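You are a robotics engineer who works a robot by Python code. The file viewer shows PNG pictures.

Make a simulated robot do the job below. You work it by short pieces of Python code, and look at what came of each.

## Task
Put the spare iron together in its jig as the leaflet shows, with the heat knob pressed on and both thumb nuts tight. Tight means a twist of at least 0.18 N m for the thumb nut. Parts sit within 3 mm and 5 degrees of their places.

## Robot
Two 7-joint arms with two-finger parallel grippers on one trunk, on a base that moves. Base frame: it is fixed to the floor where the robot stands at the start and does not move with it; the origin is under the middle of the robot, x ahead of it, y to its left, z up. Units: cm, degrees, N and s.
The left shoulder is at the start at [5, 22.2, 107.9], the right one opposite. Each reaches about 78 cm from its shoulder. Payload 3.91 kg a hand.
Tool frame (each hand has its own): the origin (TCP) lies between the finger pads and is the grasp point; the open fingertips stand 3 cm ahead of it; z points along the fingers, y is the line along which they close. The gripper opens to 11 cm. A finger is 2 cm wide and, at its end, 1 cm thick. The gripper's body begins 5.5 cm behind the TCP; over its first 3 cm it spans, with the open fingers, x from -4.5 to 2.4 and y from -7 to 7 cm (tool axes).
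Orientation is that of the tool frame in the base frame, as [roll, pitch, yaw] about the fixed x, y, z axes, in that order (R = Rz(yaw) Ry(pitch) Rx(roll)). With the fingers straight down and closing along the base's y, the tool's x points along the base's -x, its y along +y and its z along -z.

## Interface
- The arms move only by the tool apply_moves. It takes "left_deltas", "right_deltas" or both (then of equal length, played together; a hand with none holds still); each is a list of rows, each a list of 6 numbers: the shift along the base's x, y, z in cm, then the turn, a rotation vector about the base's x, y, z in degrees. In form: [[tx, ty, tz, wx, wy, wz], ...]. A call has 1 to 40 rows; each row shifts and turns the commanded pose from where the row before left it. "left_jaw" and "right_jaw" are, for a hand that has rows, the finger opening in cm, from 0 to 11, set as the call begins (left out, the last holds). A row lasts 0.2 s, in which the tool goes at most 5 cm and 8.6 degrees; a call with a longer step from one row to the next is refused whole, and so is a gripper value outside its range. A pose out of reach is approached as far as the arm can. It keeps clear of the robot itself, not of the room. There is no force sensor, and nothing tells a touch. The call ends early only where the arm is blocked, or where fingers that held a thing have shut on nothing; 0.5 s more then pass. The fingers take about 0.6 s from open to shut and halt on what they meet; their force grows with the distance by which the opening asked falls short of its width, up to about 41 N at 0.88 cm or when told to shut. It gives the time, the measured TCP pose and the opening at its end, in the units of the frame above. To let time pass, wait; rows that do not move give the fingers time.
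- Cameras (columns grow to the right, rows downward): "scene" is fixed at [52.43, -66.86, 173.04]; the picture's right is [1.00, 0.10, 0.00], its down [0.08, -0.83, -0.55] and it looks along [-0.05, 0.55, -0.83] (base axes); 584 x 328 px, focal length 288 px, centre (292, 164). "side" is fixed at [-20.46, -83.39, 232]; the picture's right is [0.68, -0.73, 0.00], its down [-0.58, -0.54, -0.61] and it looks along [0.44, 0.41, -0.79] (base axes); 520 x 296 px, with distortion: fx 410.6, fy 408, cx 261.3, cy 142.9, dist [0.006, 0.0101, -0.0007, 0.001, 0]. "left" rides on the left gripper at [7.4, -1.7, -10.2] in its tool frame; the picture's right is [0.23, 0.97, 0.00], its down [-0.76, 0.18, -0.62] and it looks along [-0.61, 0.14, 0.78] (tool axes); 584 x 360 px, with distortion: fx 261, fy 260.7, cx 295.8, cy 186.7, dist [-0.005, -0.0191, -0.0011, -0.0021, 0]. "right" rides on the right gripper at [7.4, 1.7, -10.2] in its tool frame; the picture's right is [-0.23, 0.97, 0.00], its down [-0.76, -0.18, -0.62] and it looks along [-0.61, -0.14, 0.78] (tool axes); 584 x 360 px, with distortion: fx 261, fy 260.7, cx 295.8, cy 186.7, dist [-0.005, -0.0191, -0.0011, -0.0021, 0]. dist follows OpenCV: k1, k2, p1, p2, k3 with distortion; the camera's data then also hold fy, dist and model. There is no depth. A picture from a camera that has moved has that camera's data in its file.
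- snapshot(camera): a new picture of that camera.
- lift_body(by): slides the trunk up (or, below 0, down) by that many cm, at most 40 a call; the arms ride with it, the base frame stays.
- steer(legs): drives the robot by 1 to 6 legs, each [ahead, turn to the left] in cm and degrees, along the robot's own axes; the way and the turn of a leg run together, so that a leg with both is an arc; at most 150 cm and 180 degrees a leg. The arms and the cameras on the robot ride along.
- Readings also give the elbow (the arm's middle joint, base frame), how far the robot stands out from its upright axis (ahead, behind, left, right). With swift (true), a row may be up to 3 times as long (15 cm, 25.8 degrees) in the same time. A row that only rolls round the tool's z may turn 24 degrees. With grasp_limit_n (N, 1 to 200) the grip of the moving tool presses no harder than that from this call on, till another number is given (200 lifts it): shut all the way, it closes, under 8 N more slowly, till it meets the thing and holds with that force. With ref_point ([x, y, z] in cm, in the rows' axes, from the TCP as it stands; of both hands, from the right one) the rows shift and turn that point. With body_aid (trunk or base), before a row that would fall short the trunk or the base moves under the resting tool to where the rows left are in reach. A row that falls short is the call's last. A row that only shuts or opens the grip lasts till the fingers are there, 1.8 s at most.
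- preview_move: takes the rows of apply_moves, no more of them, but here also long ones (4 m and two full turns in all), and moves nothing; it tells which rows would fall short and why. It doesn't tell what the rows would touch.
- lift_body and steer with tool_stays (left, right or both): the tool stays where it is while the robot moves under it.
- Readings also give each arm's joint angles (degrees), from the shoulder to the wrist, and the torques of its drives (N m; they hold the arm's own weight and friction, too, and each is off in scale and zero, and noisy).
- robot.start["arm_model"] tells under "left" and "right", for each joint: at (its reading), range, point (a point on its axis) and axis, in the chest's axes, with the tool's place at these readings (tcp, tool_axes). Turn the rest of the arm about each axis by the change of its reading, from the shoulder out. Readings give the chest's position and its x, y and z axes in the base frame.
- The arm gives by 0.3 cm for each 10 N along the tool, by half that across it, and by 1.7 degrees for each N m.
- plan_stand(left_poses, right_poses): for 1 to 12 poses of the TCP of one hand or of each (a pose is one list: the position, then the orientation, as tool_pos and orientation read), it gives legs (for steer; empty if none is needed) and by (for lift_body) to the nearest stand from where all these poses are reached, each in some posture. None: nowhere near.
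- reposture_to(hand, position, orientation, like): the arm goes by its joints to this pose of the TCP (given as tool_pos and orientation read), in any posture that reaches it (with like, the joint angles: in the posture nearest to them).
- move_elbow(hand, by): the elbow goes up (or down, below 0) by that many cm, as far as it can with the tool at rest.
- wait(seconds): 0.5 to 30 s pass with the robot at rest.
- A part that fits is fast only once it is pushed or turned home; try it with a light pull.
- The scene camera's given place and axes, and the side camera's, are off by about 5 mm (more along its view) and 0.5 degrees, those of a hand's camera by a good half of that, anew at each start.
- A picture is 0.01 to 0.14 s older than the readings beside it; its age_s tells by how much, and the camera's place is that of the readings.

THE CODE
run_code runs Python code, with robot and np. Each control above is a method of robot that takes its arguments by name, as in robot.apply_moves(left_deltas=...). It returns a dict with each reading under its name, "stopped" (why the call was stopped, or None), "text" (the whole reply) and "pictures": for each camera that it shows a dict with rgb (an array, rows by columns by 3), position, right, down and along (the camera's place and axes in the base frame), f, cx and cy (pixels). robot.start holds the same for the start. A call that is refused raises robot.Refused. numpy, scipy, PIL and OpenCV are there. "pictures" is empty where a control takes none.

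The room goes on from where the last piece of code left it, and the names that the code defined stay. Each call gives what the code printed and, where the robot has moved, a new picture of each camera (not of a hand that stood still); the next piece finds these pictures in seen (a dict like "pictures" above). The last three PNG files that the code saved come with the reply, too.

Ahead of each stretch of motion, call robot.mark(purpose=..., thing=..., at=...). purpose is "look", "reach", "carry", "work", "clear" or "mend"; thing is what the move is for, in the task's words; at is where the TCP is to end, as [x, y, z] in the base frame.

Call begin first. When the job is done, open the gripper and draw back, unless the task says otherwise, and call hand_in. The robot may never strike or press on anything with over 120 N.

Request:
begin()

```text
The code runs in /workdir/runs/start0.
clock: 0.0
left_tool_pos: [54.68, 11.44, 115.19]
left_orientation: [-180.0, 0.0, -180.0]
left_opening: 11.0
left_joint angles: [117.1, 5.6, -87.3, 33.5, -78.7, 115.2, -148.8]
left_joint torques: [14.64, 0.65, 2.36, -1.8, -0.05, 0.1, -0.04]
left_elbow: [31.72, 23.14, 121.64]
right_tool_pos: [30.47, -15.32, 115.83]
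right_orientation: [180.0, -0.1, -180.0]
right_opening: 11.0
right_joint angles: [123.2, 40.6, -73.4, 107.8, -50.8, 115.2, -99.9]
right_joint torques: [10.34, -1.54, 3.87, -2.82, 0.09, 0.07, -0.08]
right_elbow: [24.44, -40.18, 121.75]
trunk travel left (down, up): [-32.1, 16.1]
robot x, y, heading: [0.0, -0.06, 0.1]
stands out: [59.4, 29.3, 29.3, 46.7]
chest position: [-0.01, 0.02, 107.93]
chest axes: [[1.0, 0.0, 0.0], [0.0, 1.0, 0.0], [0.0, 0.0, 1.0]]
at 0 s; pictures: scene, right, left, side
```

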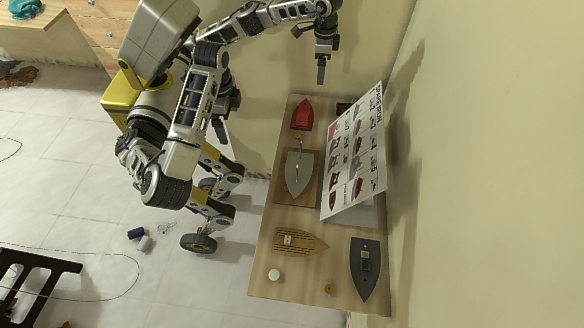

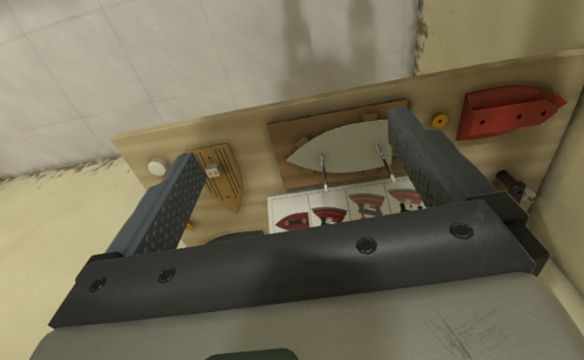

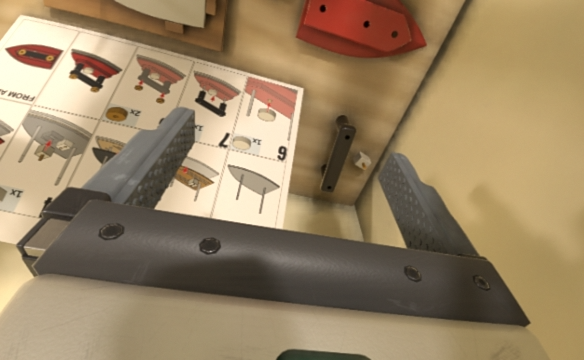

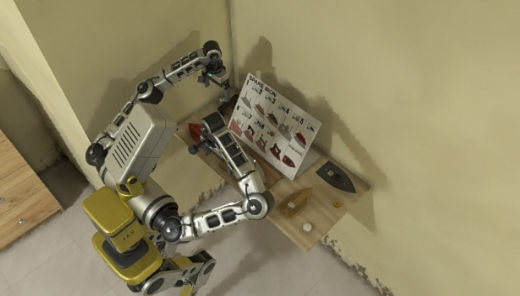

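```python
from PIL import Image
import cv2, os
S=robot.start
print(S.keys())
for k,p in S['pictures'].items():
    print(k,{a:(b if a!='rgb' else b.shape) for a,b in p.items()})
print(S['arm_model'])
def crop(p,box,s,name):
    im=Image.fromarray(np.asarray(p['rgb']).astype(np.uint8)).crop(box)
    im=im.resize((int(im.width*s),int(im.height*s)),Image.LANCZOS); im.save(name); return im
crop(S['pictures']['scene'],(230,70,410,328),5,'a.png')
crop(S['pictures']['side'],(170,60,380,260),6,'b.png')
im=crop(S['pictures']['left'],(0,0,460,260),3.5,'c.png'); im.rotate(180).save('c.png')
```

```text
dict_keys(['stopped', 'text', 'clock', 'left_tool_pos', 'left_orientation', 'left_opening', 'left_joint angles', 'left_joint torques', 'left_elbow', 'right_tool_pos', 'right_orientation', 'right_opening', 'right_joint angles', 'right_joint torques', 'right_elbow', 'trunk travel left (down, up)', 'robot x, y, heading', 'stands out', 'chest position', 'chest axes', 'pictures', 'arm_model'])
scene {'position': array([ 52.43, -66.86, 173.04]), 'right': array([0.9954, 0.0962, 0.    ]), 'down': array([ 0.0802, -0.8297, -0.5525]), 'along': array([-0.0531,  0.5499, -0.8335]), 'f': 287.7, 'cx': 292.0, 'cy': 164.0, 'age_s': 0.134, 'rgb': (328, 584, 3)}
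right {'position': array([ 23.31, -13.48, 126.01]), 'right': array([ 2.263e-01,  9.741e-01, -2.000e-04]), 'down': array([ 0.7621, -0.177 ,  0.6227]), 'along': array([ 0.6065, -0.1411, -0.7825]), 'f': 261.0, 'cx': 295.8, 'cy': 186.7, 'fy': 260.7, 'dist': array([-0.005 , -0.0191, -0.0011, -0.0021,  0.    ]), 'model': 'radial', 'age_s': 0.11, 'rgb': (360, 584, 3)}
left {'position': array([ 47.33,   9.81, 125.41]), 'right': array([-2.277e-01,  9.738e-01,  5.000e-04]), 'down': array([0.7626, 0.178 , 0.6218]), 'along': array([ 0.6054,  0.1419, -0.7831]), 'f': 261.0, 'cx': 295.8, 'cy': 186.7, 'fy': 260.7, 'dist': array([-0.005 , -0.0191, -0.0011, -0.0021,  0.    ]), 'model': 'radial', 'age_s': 0.13, 'rgb': (360, 584, 3)}
side {'position': array([-20.46, -83.39, 232.  ]), 'right': array([ 0.6823, -0.731 ,  0.    ]), 'down': array([-0.5804, -0.5418, -0.608 ]), 'along': array([ 0.4444,  0.4148, -0.794 ]), 'f': 410.6, 'cx': 261.3, 'cy': 142.9, 'fy': 408.0, 'dist': array([ 0.006 ,  0.0101, -0.0007,  0.001 ,  0.    ]), 'model': 'radial', 'age_s': 0.127, 'rgb': (296, 520, 3)}
{'left': {'at': [117.05, 5.6, -87.27, 33.54, -78.66, 115.16, -148.84], 'range': [[-66.0, 170.0], [-23.0, 147.0], [-147.0, 147.0], [2.0, 144.0], [-164.0, 164.0], [-115.0, 115.0], [-172.0, 172.0]], 'point': [[5.0, 15.78, 0.0], [5.0, 22.22, 0.0], [12.91, 23.09, 4.04], [31.51, 23.14, 13.64], [39.52, 20.59, 17.92], [54.69, 11.43, 26.25], [54.69, 11.42, 20.75]], 'axis': [[0.0, -1.0, 0.0], [-0.4548, 0.0, 0.8906], [-0.8863, -0.0976, -0.4526], [0.4584, -0.0474, -0.8875], [-0.7747, 0.468, -0.4252], [0.5171, 0.8559, -0.0002], [0.0001, 0.0001, 1.0]], 'slides': [False, False, False, False, False, False, False], 'tcp': [54.69, 11.42, 7.25], 'tool_axes': [[-1.0, -0.0003, 0.0001], [-0.0003, 1.0, -0.0001], [-0.0001, -0.0001, -1.0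]]}, 'right': {'at': [123.16, 40.6, -73.44, 107.78, -50.77, 115.16, -99.85], 'range': [[-66.0, 170.0], [-23.0, 147.0], [-147.0, 147.0], [2.0, 144.0], [-164.0, 164.0], [-115.0, 115.0], [-172.0, 172.0]], 'point': [[5.0, -15.78, 0.0], [5.0, -22.22, 0.0], [10.68, -28.03, 3.71], [24.65, -40.13, 13.52], [27.51, -32.71, 18.58], [30.54, -15.25, 26.91], [30.54, -15.25, 21.41]], 'axis': [[0.0, -1.0, 0.0], [0.5469, 0.0, -0.8372], [0.6357, -0.6507, 0.4153], [-0.6795, -0.2164, 0.701], [0.1548, 0.8917, 0.4253], [-0.9853, 0.171, 0.0], [0.0, 0.0001, -1.0]], 'slides': [False, False, False, False, False, False, False], 'tcp': [30.54, -15.24, 7.91], 'tool_axes': [[-1.0, -0.0001, 0.0], [-0.0001, 1.0, 0.0001], [0.0, 0.0001, -1.0]]}}
at 0 s; pictures: a.png, b.png, c.png
```

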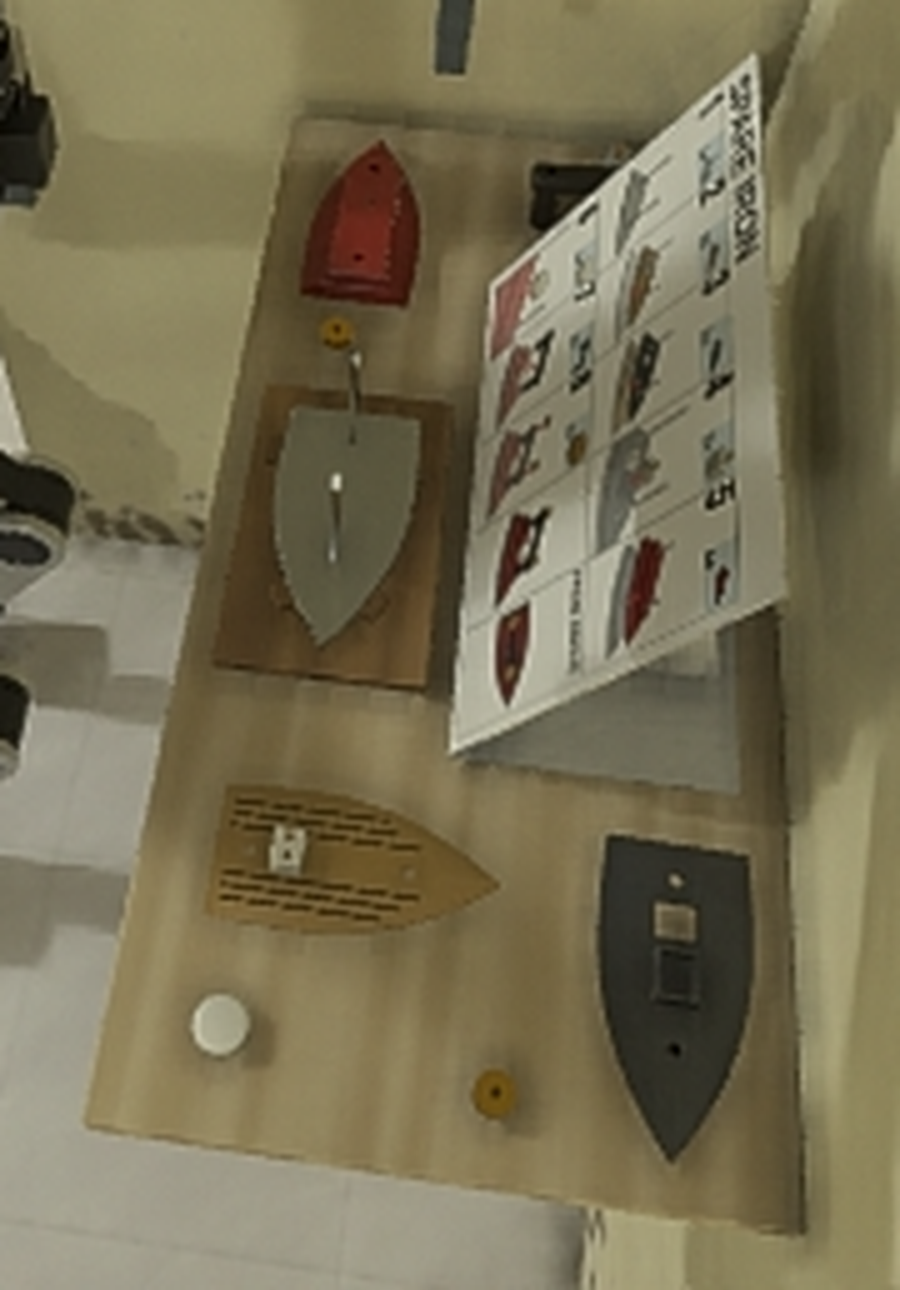

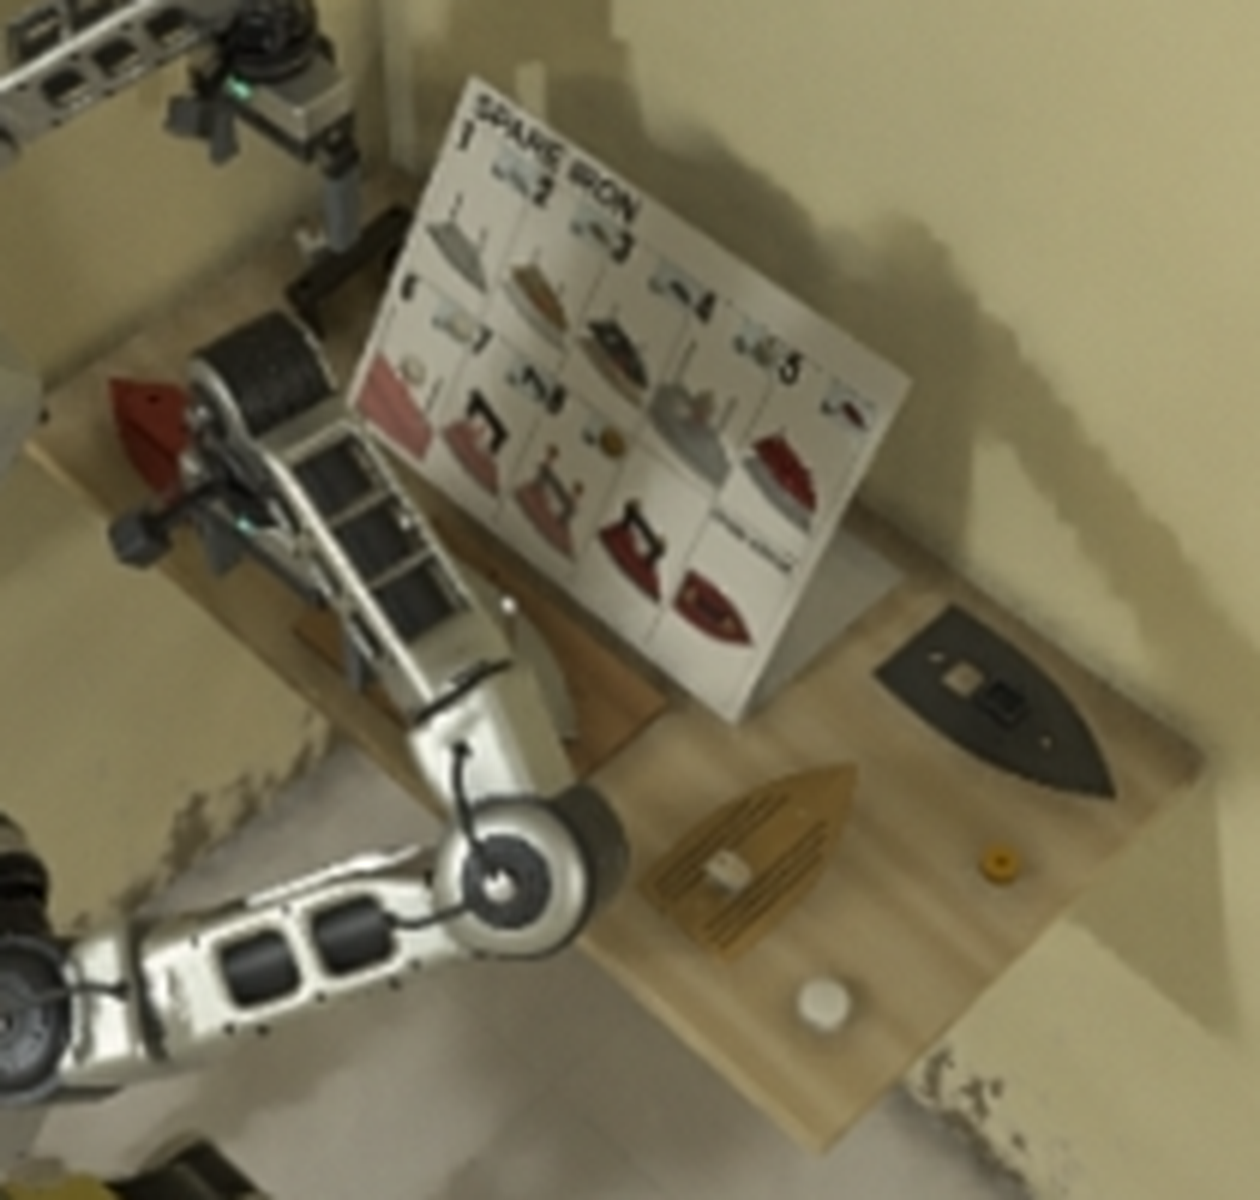

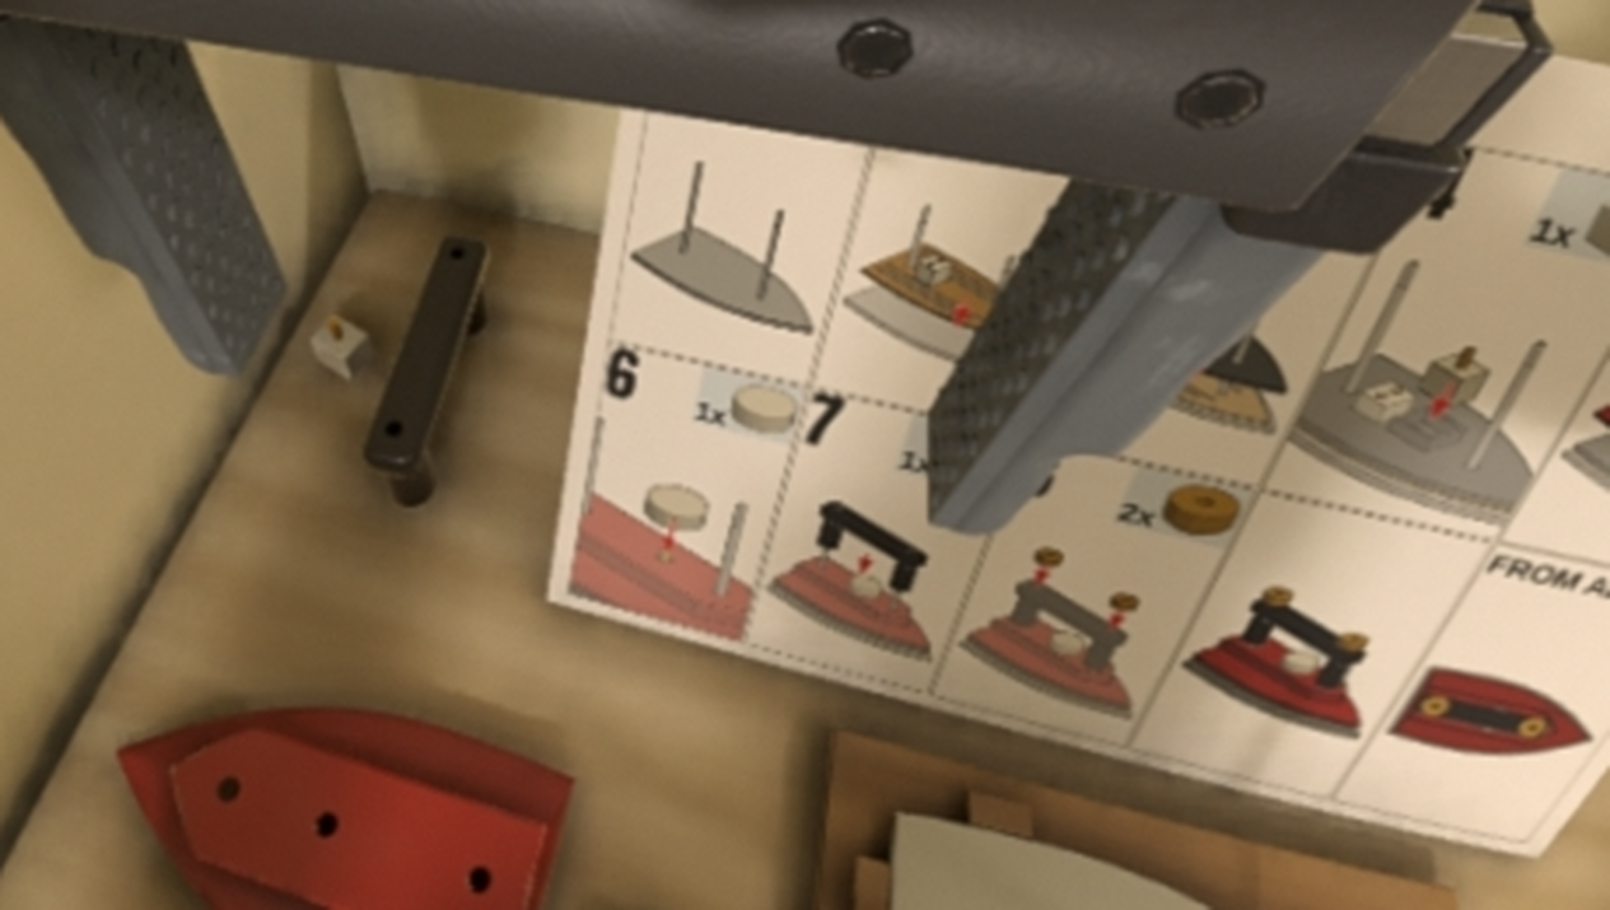

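```python
from scipy.spatial.transform import Rotation as Rot
from scipy.optimize import least_squares
from PIL import ImageDraw
def K(p): return np.array([[p['f'],0,p['cx']],[0,p.get('fy',p['f']),p['cy']],[0,0,1.]])
def D(p): return np.array(p.get('dist',np.zeros(5)),float)
def RC(p): return np.array([p['right'],p['down'],p['along']],float)
def ray(p,uv):
    n=cv2.undistortPoints(np.array([[uv]],float),K(p),D(p))[0,0]
    d=RC(p).T@np.array([n[0],n[1],1.]); return np.array(p['position'],float),d/np.linalg.norm(d)
def proj(p,X):
    X=np.atleast_2d(np.array(X,float)); c=(X-p['position'])@RC(p).T
    uv,_=cv2.projectPoints(c.reshape(-1,1,3),np.zeros(3),np.zeros(3),K(p),D(p)); return uv.reshape(-1,2)
def onz(p,uv,z):
    o,d=ray(p,uv); return o+d*(z-o[2])/d[2]
def tri(obs):
    A=np.zeros((3,3));b=np.zeros(3)
    for p,uv in obs:
        o,d=ray(p,uv); M=np.eye(3)-np.outer(d,d); A+=M;b+=M@o
    X=np.linalg.solve(A,b)
    r=least_squares(lambda X:np.concatenate([proj(p,X)[0]-uv for p,uv in obs]),X)
    return r.x.round(2),r.fun.round(1)
def view(p,box,s,name,pts=None,grid=10,gain=1.0):
    a=np.clip(np.asarray(p['rgb']).astype(float)*gain,0,255).astype(np.uint8)
    im=Image.fromarray(a).crop(box)
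    im=im.resize((int(im.width*s),int(im.height*s)),Image.BICUBIC)
    d=ImageDraw.Draw(im)
    if grid:
        for u in range(-(-box[0]//grid)*grid,box[2],grid):
            x=(u-box[0]+.5)*s; d.line([(x,0),(x,6)],fill=(0,255,255)); d.text((x-8,7),str(u),fill=(0,255,255))
            for v in range(-(-box[1]//grid)*grid,box[3],grid):
                y=(v-box[1]+.5)*s; d.point([(x,y),(x+1,y),(x-1,y),(x,y+1),(x,y-1)],fill=(0,255,255))
        for v in range(-(-box[1]//grid)*grid,box[3],grid):
            y=(v-box[1]+.5)*s; d.line([(0,y),(6,y)],fill=(0,255,255)); d.text((8,y-5),str(v),fill=(0,255,255))
    if pts is not None:
        for u,v in pts:
            x=(u-box[0]+.5)*s;y=(v-box[1]+.5)*s; d.ellipse([x-2,y-2,x+2,y+2],outline=(0,255,0))
    im.save(name); return im
P0=S['pictures']
view(P0['right'],(260,80,460,220),6,'a.png')
view(P0['scene'],(265,90,335,215),10,'b.png')
view(P0['right'],(100,120,280,250),7,'c.png')
```

```text
at 0 s; pictures: a.png, b.png, c.png
```

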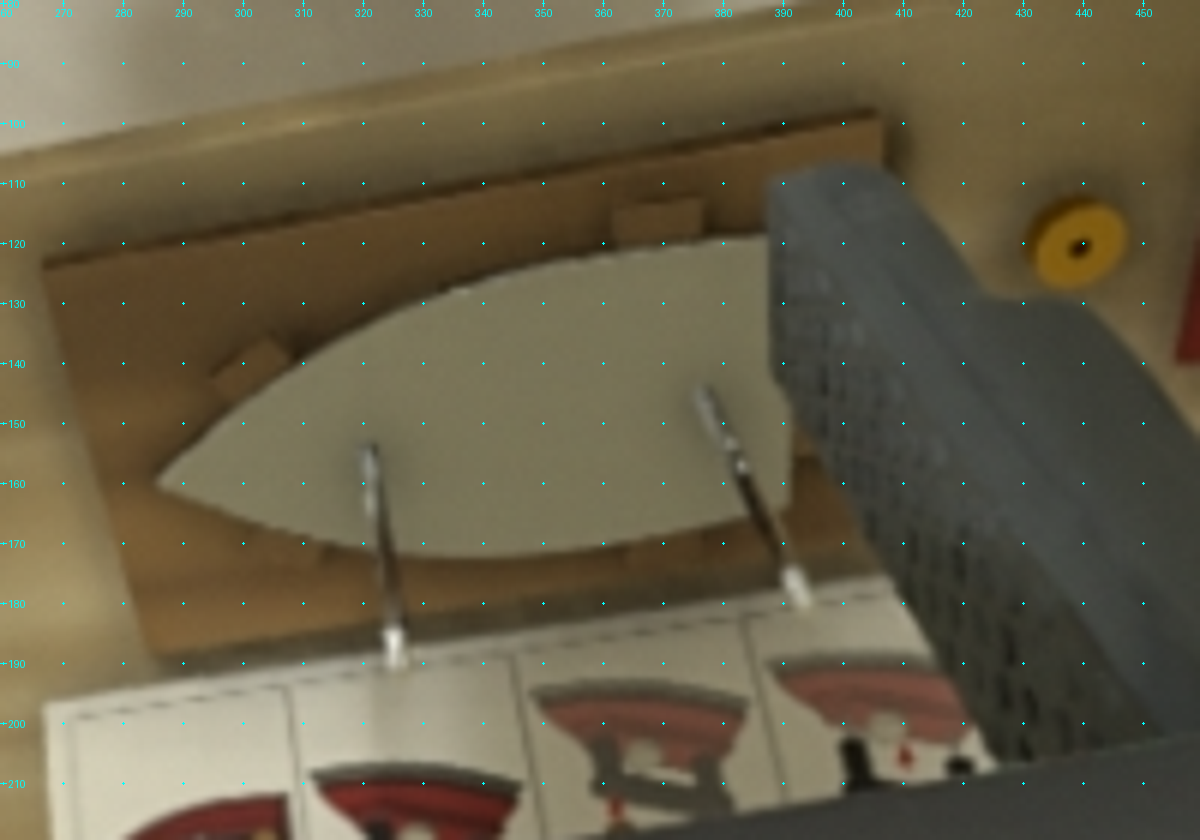

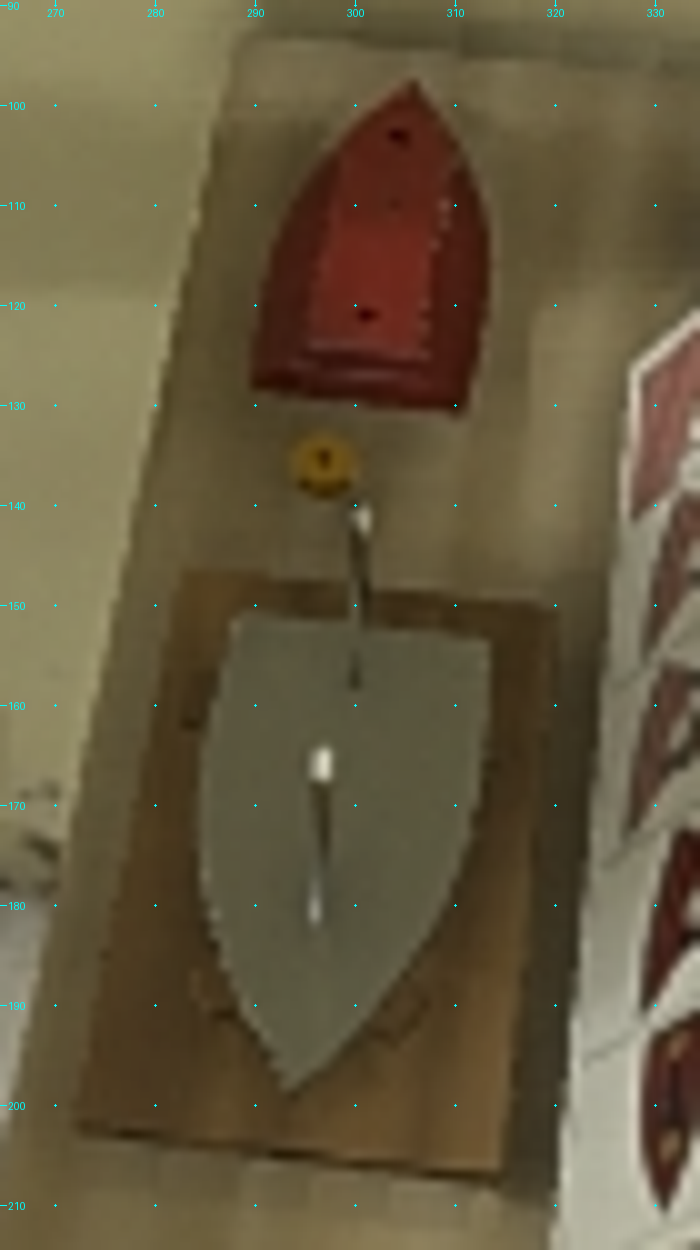

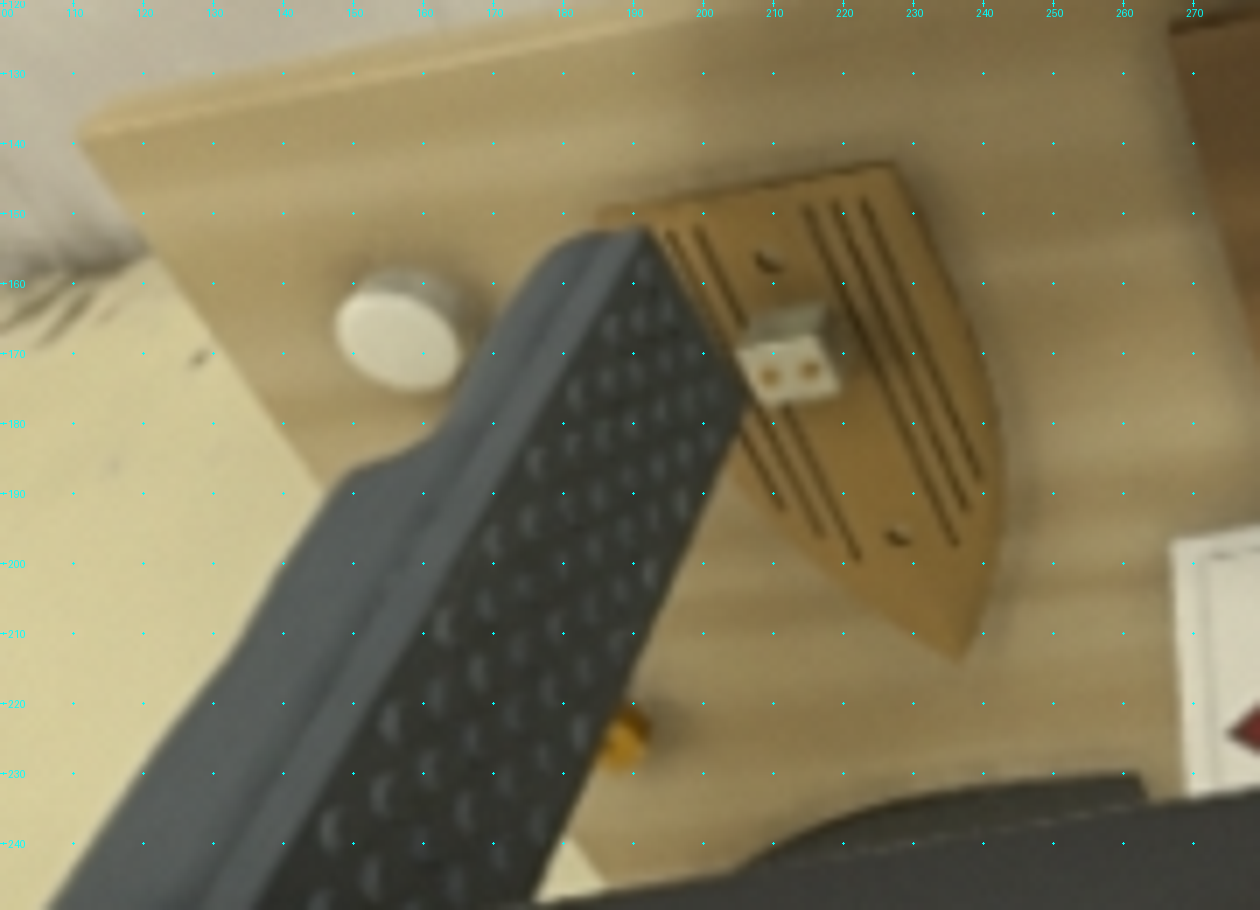

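```python
def snap(cam,n=6):
    ps=[robot.snapshot(camera=cam)['pictures'][cam] for i in range(n)]
    p=dict(ps[-1]); p['rgb']=np.mean([q['rgb'].astype(float) for q in ps],0); return p
A={c:snap(c) for c in ['scene','side','left','right']}
r=robot.snapshot(camera='scene'); print(r['text'])
view(A['scene'],(240,215,400,325),8,'a.png',gain=1.3)
view(A['side'],(260,145,380,260),9,'b.png',gain=1.3)
view(A['left'],(270,0,450,210),5,'c.png',gain=1.2)
```

```text
taken
at 0 s; pictures: a.png, b.png, c.png
```

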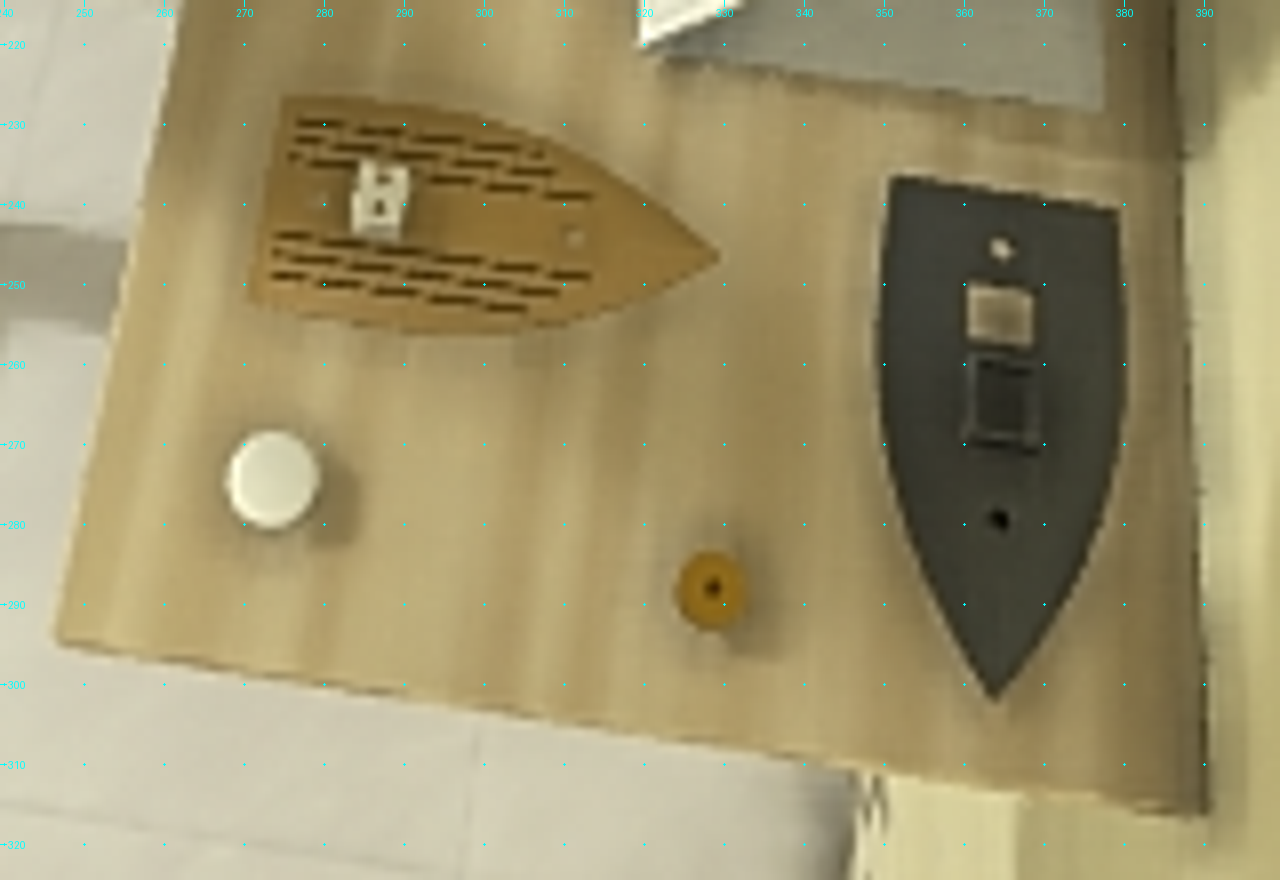

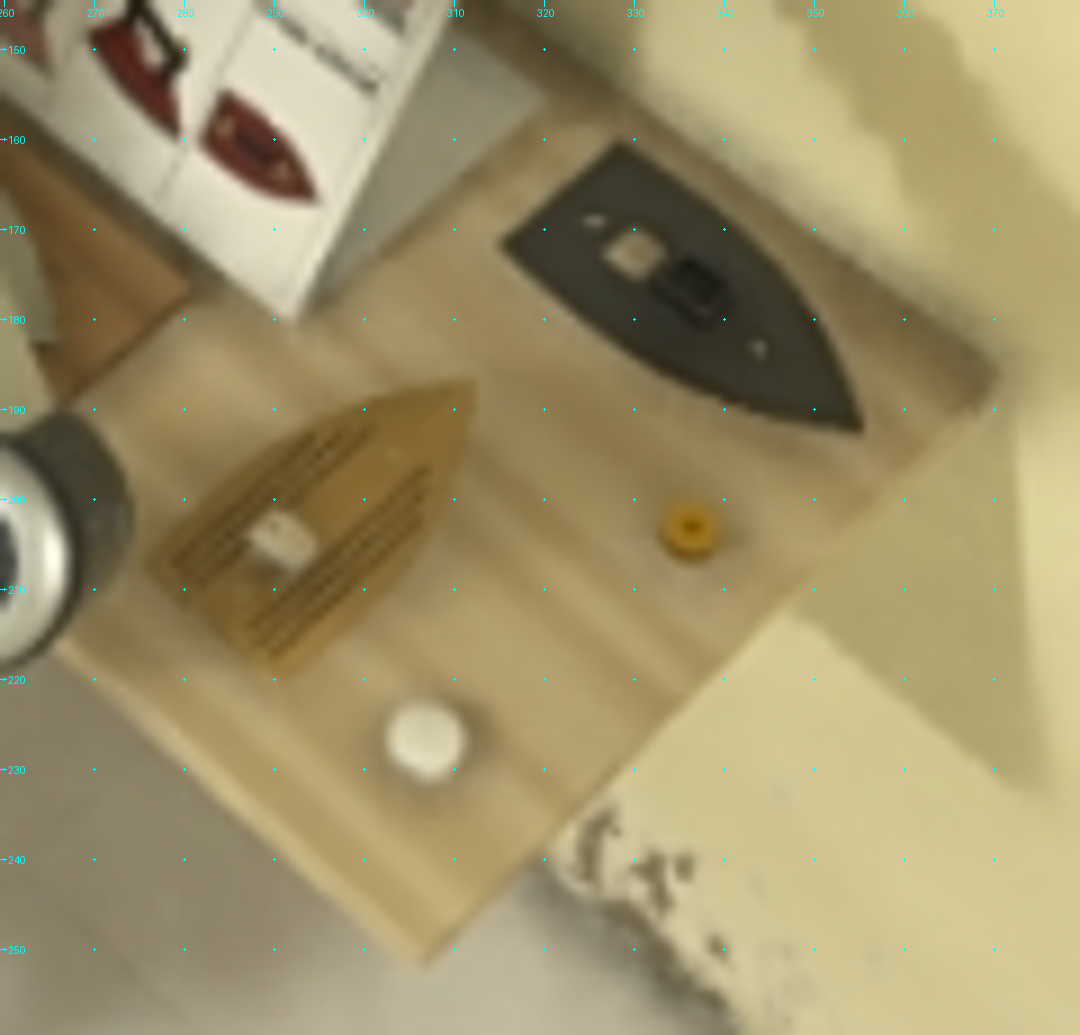

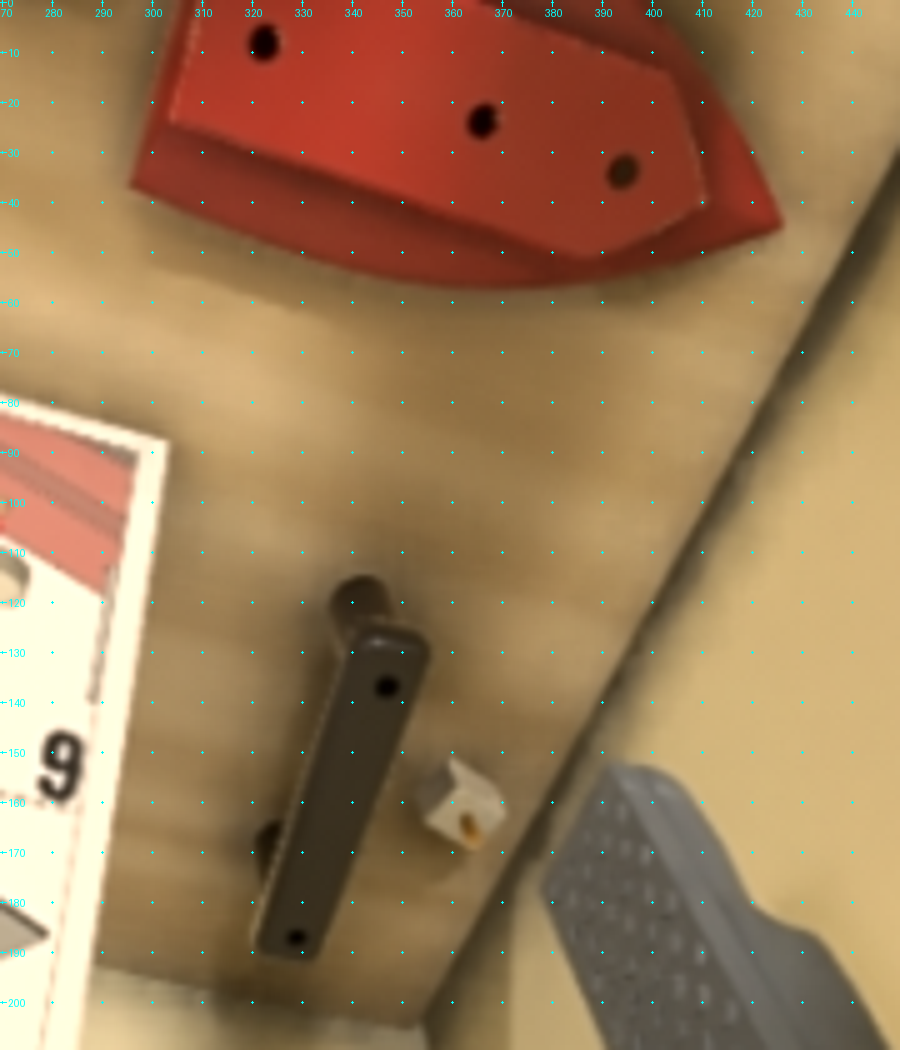

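```python
sc,sd,L,R=A['scene'],A['side'],A['left'],A['right']
T={
'table corner':[(sc,(246.5,294.5)),(sd,(307,252)),(R,(111,139))],
'elem tip':[(sc,(329.5,246.5)),(sd,(312.2,186.6)),(R,(236.5,214))],
'elem rearL':[(sc,(274.6,226.7)),(sd,(275.5,207)),(R,(227,143))],
'elem rearR':[(sc,(270.5,252.3)),(sd,(290.5,220.5)),(R,(184.5,149.7))],
'elem hole1':[(sc,(279.5,239.7)),(R,(209.5,157))],
'elem hole2':[(sc,(311.2,244)),(sd,(303,195)),(R,(228,196))],
'term':[(sc,(287,238.5)),(sd,(290.7,204)),(R,(212.3,172.6))],
'knob':[(sc,(273.5,274.4)),(sd,(306.8,226.5)),(R,(156.3,168))],
'nutR':[(sc,(328.6,288)),(sd,(336.3,203))],
'nutL':[(sc,(296.9,135.2)),(R,(439.3,120.6))],
'stud1 top':[(sc,(296.7,164.7)),(R,(325.3,190))],
'stud2 top':[(sc,(300.5,140.2)),(R,(393,179.5))],
'stud1 bot':[(sc,(296,181.5)),(R,(321,154.5))],
'stud2 bot':[(sc,(300,158)),(R,(376.3,144.5))],
'sole tip':[(sc,(293.5,198.8)),(R,(285.3,160))],
'plate tip':[(sc,(363.8,302.3)),(sd,(355.5,192.5))],
'plate c1':[(sc,(351,236.5)),(sd,(315,171.5)),(R,(262,230.5))],
'plate c2':[(sc,(379.3,240.8)),(sd,(328.3,160.3))],
'plate h1':[(sc,(364.6,245.4)),(sd,(325.5,169))],
'plate h2':[(sc,(364.3,279.3)),(sd,(343.7,183.2))],
'cover h1':[(sc,(301,120.9)),(L,(322.3,8))],
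'cover h3':[(sc,(304.3,103)),(L,(394,34))],
'cover tip':[(sc,(305.8,97.5)),(L,(426,45))],
'cover c':[(sc,(311,130)),(L,(295.5,37))],
'leaf bl':[(sc,(327.5,126.5)),(L,(303,87.5)),(sd,(227.3,126.5))],
'leaf br':[(sc,(319.5,220.5)),(R,(266.7,196.7)),(sd,(292,180))],
'leaf tl':[(sc,(380.5,80.5)),(sd,(248.3,72.3))],
'leaf tr':[(sc,(386.7,189.5)),(sd,(321.5,123.3))],
'table far':[(sc,(390.5,316)),(sd,(370.5,186.5))],
}
for k,o in T.items(): print(k,*tri(o))
view(A['right'],(420,40,584,220),6,'a.png',gain=1.4)
view(A['side'],(180,85,250,145),14,'b.png',gain=1.6)
view(A['scene'],(320,85,380,135),16,'c.png',gain=1.6)
```

```text
table corner [ 38.19 -53.4   81.22] [ 1.8  0.   1.3 -2.4 -1.  -2. ]
elem tip [ 61.74 -36.83  82.14] [ 0.6 -0.8  0.9 -1.3 -0.9 -1.2]
elem rearL [ 43.82 -31.83  81.96] [ 1.8 -0.8  0.8 -1.4 -1.  -1.4]
elem rearR [ 43.43 -40.43  81.83] [ 1.2 -0.6  1.1 -1.3 -0.8 -1.3]
elem hole1 [ 45.91 -36.21  82.36] [ 1.5 -0.8 -0.8 -0.6]
elem hole2 [ 55.98 -36.58  82.24] [ 0.9 -0.9  1.1 -1.6 -1.  -1.4]
term [ 48.26 -36.23  84.16] [ 1.2 -0.8  1.  -1.5 -0.9 -1.4]
knob [ 45.38 -47.21  83.01] [ 1.4 -0.7  1.2 -1.3 -0.9 -1.4]
nutR [ 61.6  -49.39  82.05] [ 0.  -0.4  0.4  0.3]
nutL [47.48  6.44 83.63] [ 0.4 -0.7 -0.3 -0.2]
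stud1 top [ 49.2  -14.88  94.66] [ 0.8 -0.9 -0.5 -0.3]
stud2 top [49.55 -4.59 94.63] [ 0.5 -0.9 -0.4 -0.2]
stud1 bot [ 49.3  -14.83  83.95] [ 1.3 -1.3 -0.8 -0.6]
stud2 bot [49.69 -4.52 83.74] [ 0.6 -0.9 -0.4 -0.3]
sole tip [ 49.09 -21.7   83.73] [ 1.4 -1.2 -0.8 -0.6]
plate tip [ 72.11 -52.    80.52] [-0.  -0.4  0.6  0.4]
plate c1 [ 68.61 -32.82  82.08] [ 0.5 -0.9  0.7 -1.2 -0.9 -1.1]
plate c2 [ 78.14 -32.82  79.73] [ 0.  -0.1  0.1  0.1]
plate h1 [ 73.1  -35.04  80.36] [ 0.  -0.1  0.1  0.1]
plate h2 [ 72.58 -45.51  80.32] [ 0.  -0.4  0.5  0.4]
cover h1 [49.22 13.94 83.6 ] [ 2.  -0.1  0.1 -0.5]
cover h3 [49.8  24.67 83.38] [ 1.9 -0.2  0.1 -0.5]
cover tip [50.15 31.18 80.53] [ 1.9 -0.2  0.1 -0.6]
cover c [53.66 11.3  81.54] [ 2.1 -0.3  0.1 -0.7]
leaf bl [60.51 14.17 81.29] [ 2.3 -0.4  0.1 -1.1  0.4 -0.7]
leaf br [ 58.22 -28.37  82.24] [ 0.7 -0.8 -0.8 -1.   0.6 -1.1]
leaf tl [ 74.88  13.49 106.92] [-0.3  0.4 -0.  -0.7]
leaf tr [ 73.75 -28.4  106.17] [-0.   0.1 -0.1 -0.2]
table far [ 80.02 -54.66  78.94] [-0.  -0.4  0.6  0.4]
at 0 s; pictures: a.png, b.png, c.png
```

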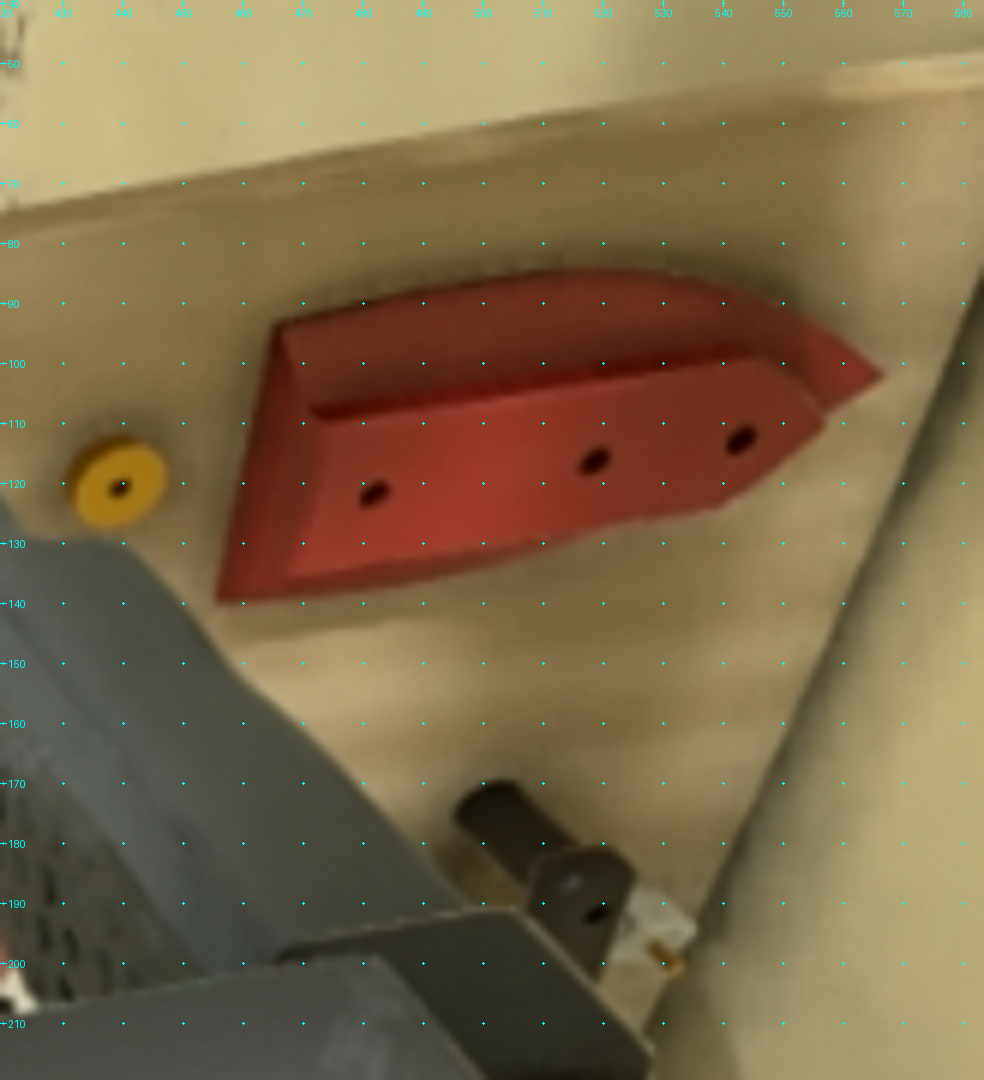

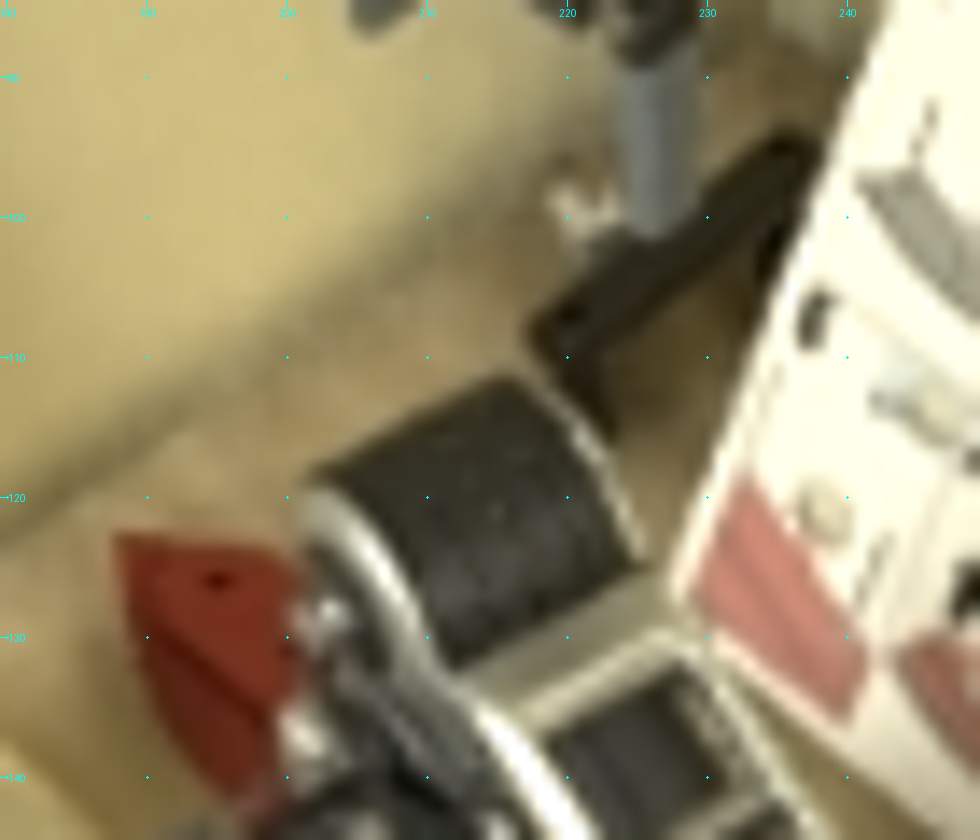

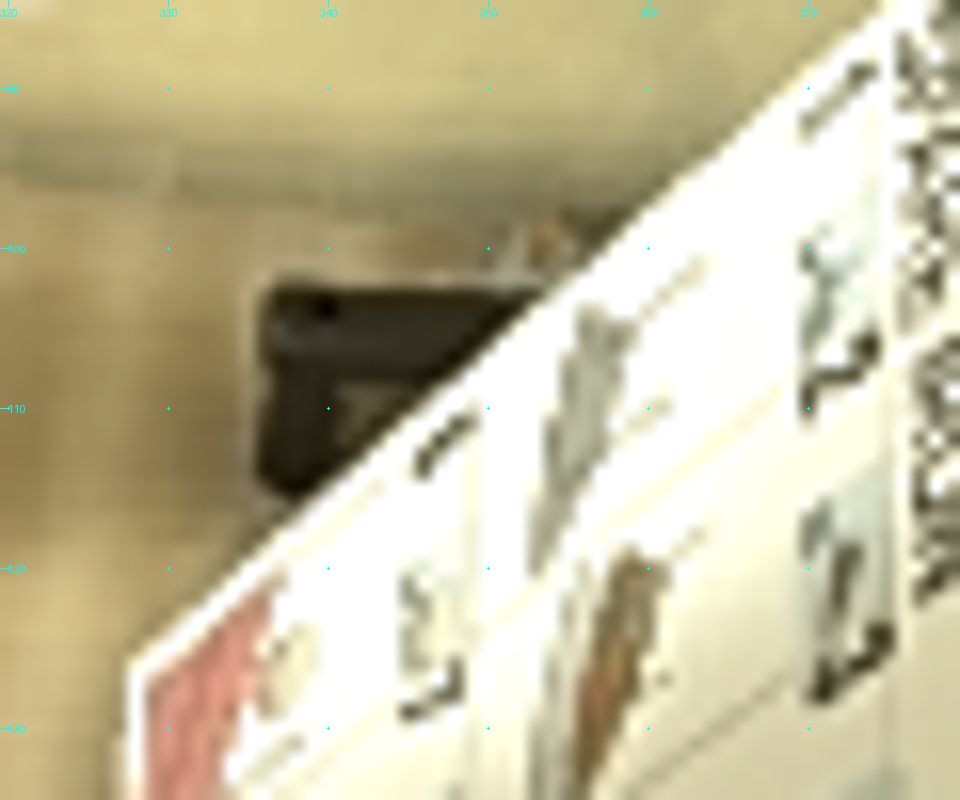

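```python
for c in A: A[c]['cam']=c; A[c]['id']=c+'0'
T['cover h1'].append((R,(481.8,121.6))); T['cover h3']+= [(R,(543,112.7)),(sd,(195,126))]
T['cover h2']=[(R,(518.5,116.2)),(L,(366,23.8))]
T['cover tip']+=[(R,(567,102)),(sd,(187.3,122.5))]
T['cover c'].append((R,(455.3,140)))
T['handle h1']=[(R,(518.8,191.7)),(L,(346.8,136.8)),(sc,(339.7,103.6)),(sd,(220.2,107))]
T['therm top']=[(R,(532.5,201)),(L,(364.4,168.3))]
CAMS=['scene','side','left','right']
CAL={c:np.zeros(6) for c in CAMS}
PIC={}
def corr(p,cal=None,pc=None):
    d=(CAL if cal is None else cal)[p['cam']]
    e=(PIC.get(p.get('id'),np.zeros(6)) if pc is None else pc)
    d=d+e
    Rc=RC(p); u,_,vt=np.linalg.svd(Rc); Rc=u@vt
    q=dict(p); q['position']=np.array(p['position'])+Rc.T@d[:3]
    Rn=Rot.from_rotvec(np.radians(d[3:])).as_matrix().T@Rc
    q['right'],q['down'],q['along']=Rn; return q
def projf(p,X):
    c=(np.atleast_2d(X)-p['position'])@RC(p).T; x=c[:,0]/c[:,2];y=c[:,1]/c[:,2]
    k1,k2,p1,p2,k3=D(p); r2=x*x+y*y; g=1+k1*r2+k2*r2*r2
    return np.c_[p['f']*(x*g+2*p1*x*y+p2*(r2+2*x*x))+p['cx'],p.get('fy',p['f'])*(y*g+p1*(r2+2*y*y)+2*p2*x*y)+p['cy']]
def BA(T,extra=None,sig=0.4,show=True):
    names=list(T); X0=np.array([tri([(corr(p),uv) for p,uv in T[n]])[0] for n in names])
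    pics={p['id']:p for n in names for p,uv in T[n]}
    hid=[i for i in pics if pics[i]['cam'] in('left','right')]
    by={i:[(k,uv) for k,n in enumerate(names) for p,uv in T[n] if p['id']==i] for i in pics}
    def un(x):
        cal={c:x[6*i:6*i+6] for i,c in enumerate(CAMS)}
        pc={h:x[24+6*i:30+6*i] for i,h in enumerate(hid)}
        return cal,pc,x[24+6*len(hid):].reshape(-1,3)
    def f(x):
        cal,pc,X=un(x); r=[]
        for i,p in pics.items():
            q=corr(p,cal,pc.get(i,np.zeros(6)))
            r.append(((projf(q,X[[k for k,_ in by[i]]])-np.array([uv for _,uv in by[i]]))/sig).ravel())
        for c in CAMS: r.append(cal[c]/(np.array([.5,.5,1,.5,.5,.5]) if c in('scene','side') else np.array([.25,.25,.35,.3,.3,.3])))
        for h in hid: r.append(pc[h]/np.array([.03,.03,.03,.06,.06,.06]))
        if extra: r.append(np.array(extra(dict(zip(names,X)),cal)))
        return np.concatenate(r)
    x0=np.concatenate([CAL[c] for c in CAMS]+[np.zeros(6*len(hid)),X0.ravel()])
    s=least_squares(f,x0,loss='soft_l1',f_scale=2.)
    cal,pc,X=un(s.x); sdv=np.sqrt(np.diag(np.linalg.pinv(s.jac.T@s.jac))); sc_,_,sX=un(sdv)
    CAL.update(cal); PIC.update(pc)
    if show:
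        for c in CAMS: print(c,cal[c].round(2),sc_[c].round(2))
        for k,n in enumerate(names): print(n,X[k].round(2),'+-',sX[k].round(2),'res',[round(float(np.linalg.norm(projf(corr(p),X[k])[0]-uv)),1) for p,uv in T[n]])
    return dict(zip(names,X))
def ex(X,cal):
    z=lambda n:X[n][2]
    r=[(z(a)-z(b))/.03 for a,b in [('elem tip','elem rearL'),('elem tip','elem rearR'),('table corner','table far'),('plate tip','plate c1'),('plate c2','plate c1'),('plate h1','plate c1'),('plate h2','plate c1'),('cover h1','cover h2'),('cover h1','cover h3'),('cover tip','cover c'),('leaf bl','leaf br'),('leaf tl','leaf tr'),('stud1 top','stud2 top'),('stud1 bot','stud2 bot'),('stud1 bot','sole tip')]]
    r+=list((X['stud1 top']-X['stud1 bot'])[:2]/.03)+list((X['stud2 top']-X['stud2 bot'])[:2]/.03)
    return r
X=BA(T,ex)
```

```text
scene [ 0.3  -0.04  0.18  0.14  0.21 -0.11] [0.42 0.34 0.48 0.18 0.24 0.23]
side [ 0.07 -0.17 -0.46  0.26  0.14  0.  ] [0.44 0.46 0.83 0.16 0.15 0.21]
left [-0.11 -0.13 -0.03  0.15 -0.09 -0.12] [0.22 0.23 0.28 0.28 0.25 0.23]
right [ 0.11 -0.02 -0.08 -0.   -0.02  0.13] [0.21 0.21 0.25 0.21 0.18 0.18]
table corner [ 38.4  -53.18  81.36] +- [0.29 0.36 0.42] res [0.5, 1.2, 0.3]
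elem tip [ 62.24 -36.72  81.96] +- [0.33 0.3  0.39] res [0.2, 0.2, 0.3]
elem rearL [ 44.09 -31.68  81.96] +- [0.27 0.27 0.39] res [0.5, 0.3, 0.2]
elem rearR [ 43.65 -40.27  81.95] +- [0.28 0.3  0.39] res [0.3, 0.1, 0.3]
elem hole1 [ 46.1  -36.09  82.22] +- [0.29 0.29 0.41] res [0.0, 0.0]
elem hole2 [ 56.37 -36.46  82.2 ] +- [0.31 0.29 0.41] res [0.1, 0.2, 0.1]
term [ 48.56 -36.11  84.13] +- [0.29 0.28 0.39] res [0.0, 0.0, 0.0]
knob [ 45.63 -47.07  83.07] +- [0.29 0.32 0.4 ] res [0.1, 0.1, 0.1]
nutR [ 62.13 -49.3   83.26] +- [0.37 0.36 0.64] res [0.1, 0.1]
nutL [47.96  6.96 83.  ] +- [0.31 0.29 0.48] res [0.2, 0.1]
stud1 top [ 49.66 -14.69  94.24] +- [0.27 0.22 0.33] res [0.3, 0.3]
stud2 top [50.   -4.3  94.24] +- [0.27 0.23 0.33] res [0.1, 0.1]
stud1 bot [ 49.66 -14.68  83.51] +- [0.27 0.22 0.39] res [0.4, 0.5]
stud2 bot [50.   -4.29 83.51] +- [0.27 0.23 0.39] res [0.4, 0.2]
sole tip [ 49.36 -21.55  83.51] +- [0.28 0.25 0.39] res [0.4, 0.2]
plate tip [ 72.46 -51.92  82.  ] +- [0.4  0.36 0.43] res [0.1, 0.1]
plate c1 [ 69.12 -32.7   82.  ] +- [0.36 0.29 0.43] res [0.0, 0.2, 0.1]
plate c2 [ 78.16 -33.23  82.  ] +- [0.41 0.32 0.43] res [0.1, 0.2]
plate h1 [ 73.41 -35.21  82.  ] +- [0.39 0.32 0.43] res [0.0, 0.0]
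plate h2 [ 72.86 -45.55  82.  ] +- [0.39 0.34 0.43] res [0.1, 0.2]
cover h1 [49.05 13.61 84.33] +- [0.28 0.28 0.4 ] res [0.1, 0.2, 0.2]
cover h3 [49.62 24.04 84.33] +- [0.29 0.33 0.4 ] res [0.2, 0.1, 0.0, 0.1]
cover tip [49.94 30.28 81.79] +- [0.3  0.38 0.43] res [0.2, 0.1, 0.1, 0.4]
cover c [53.51 11.02 81.79] +- [0.3  0.28 0.43] res [0.6, 0.1, 0.3]
leaf bl [60.26 13.82 82.13] +- [0.32 0.29 0.41] res [0.3, 0.2, 1.3]
leaf br [ 58.67 -28.23  82.13] +- [0.31 0.27 0.41] res [0.1, 0.2, 0.4]
leaf tl [ 75.36  13.24 107.77] +- [0.4  0.48 0.47] res [0.0, 0.1]
leaf tr [ 73.84 -28.88 107.77] +- [0.38 0.33 0.47] res [0.1, 0.1]
table far [ 79.92 -54.68  81.36] +- [0.45 0.39 0.42] res [0.2, 0.4]
cover h2 [49.39 19.83 84.33] +- [0.28 0.31 0.4 ] res [0.0, 0.0]
handle h1 [64.56 22.07 87.38] +- [0.36 0.34 0.44] res [0.2, 0.2, 0.2, 0.4]
therm top [71.31 28.57 84.55] +- [0.49 0.44 0.56] res [0.2, 0.2]
at 0 s; pictures: none, as the robot has not moved
```

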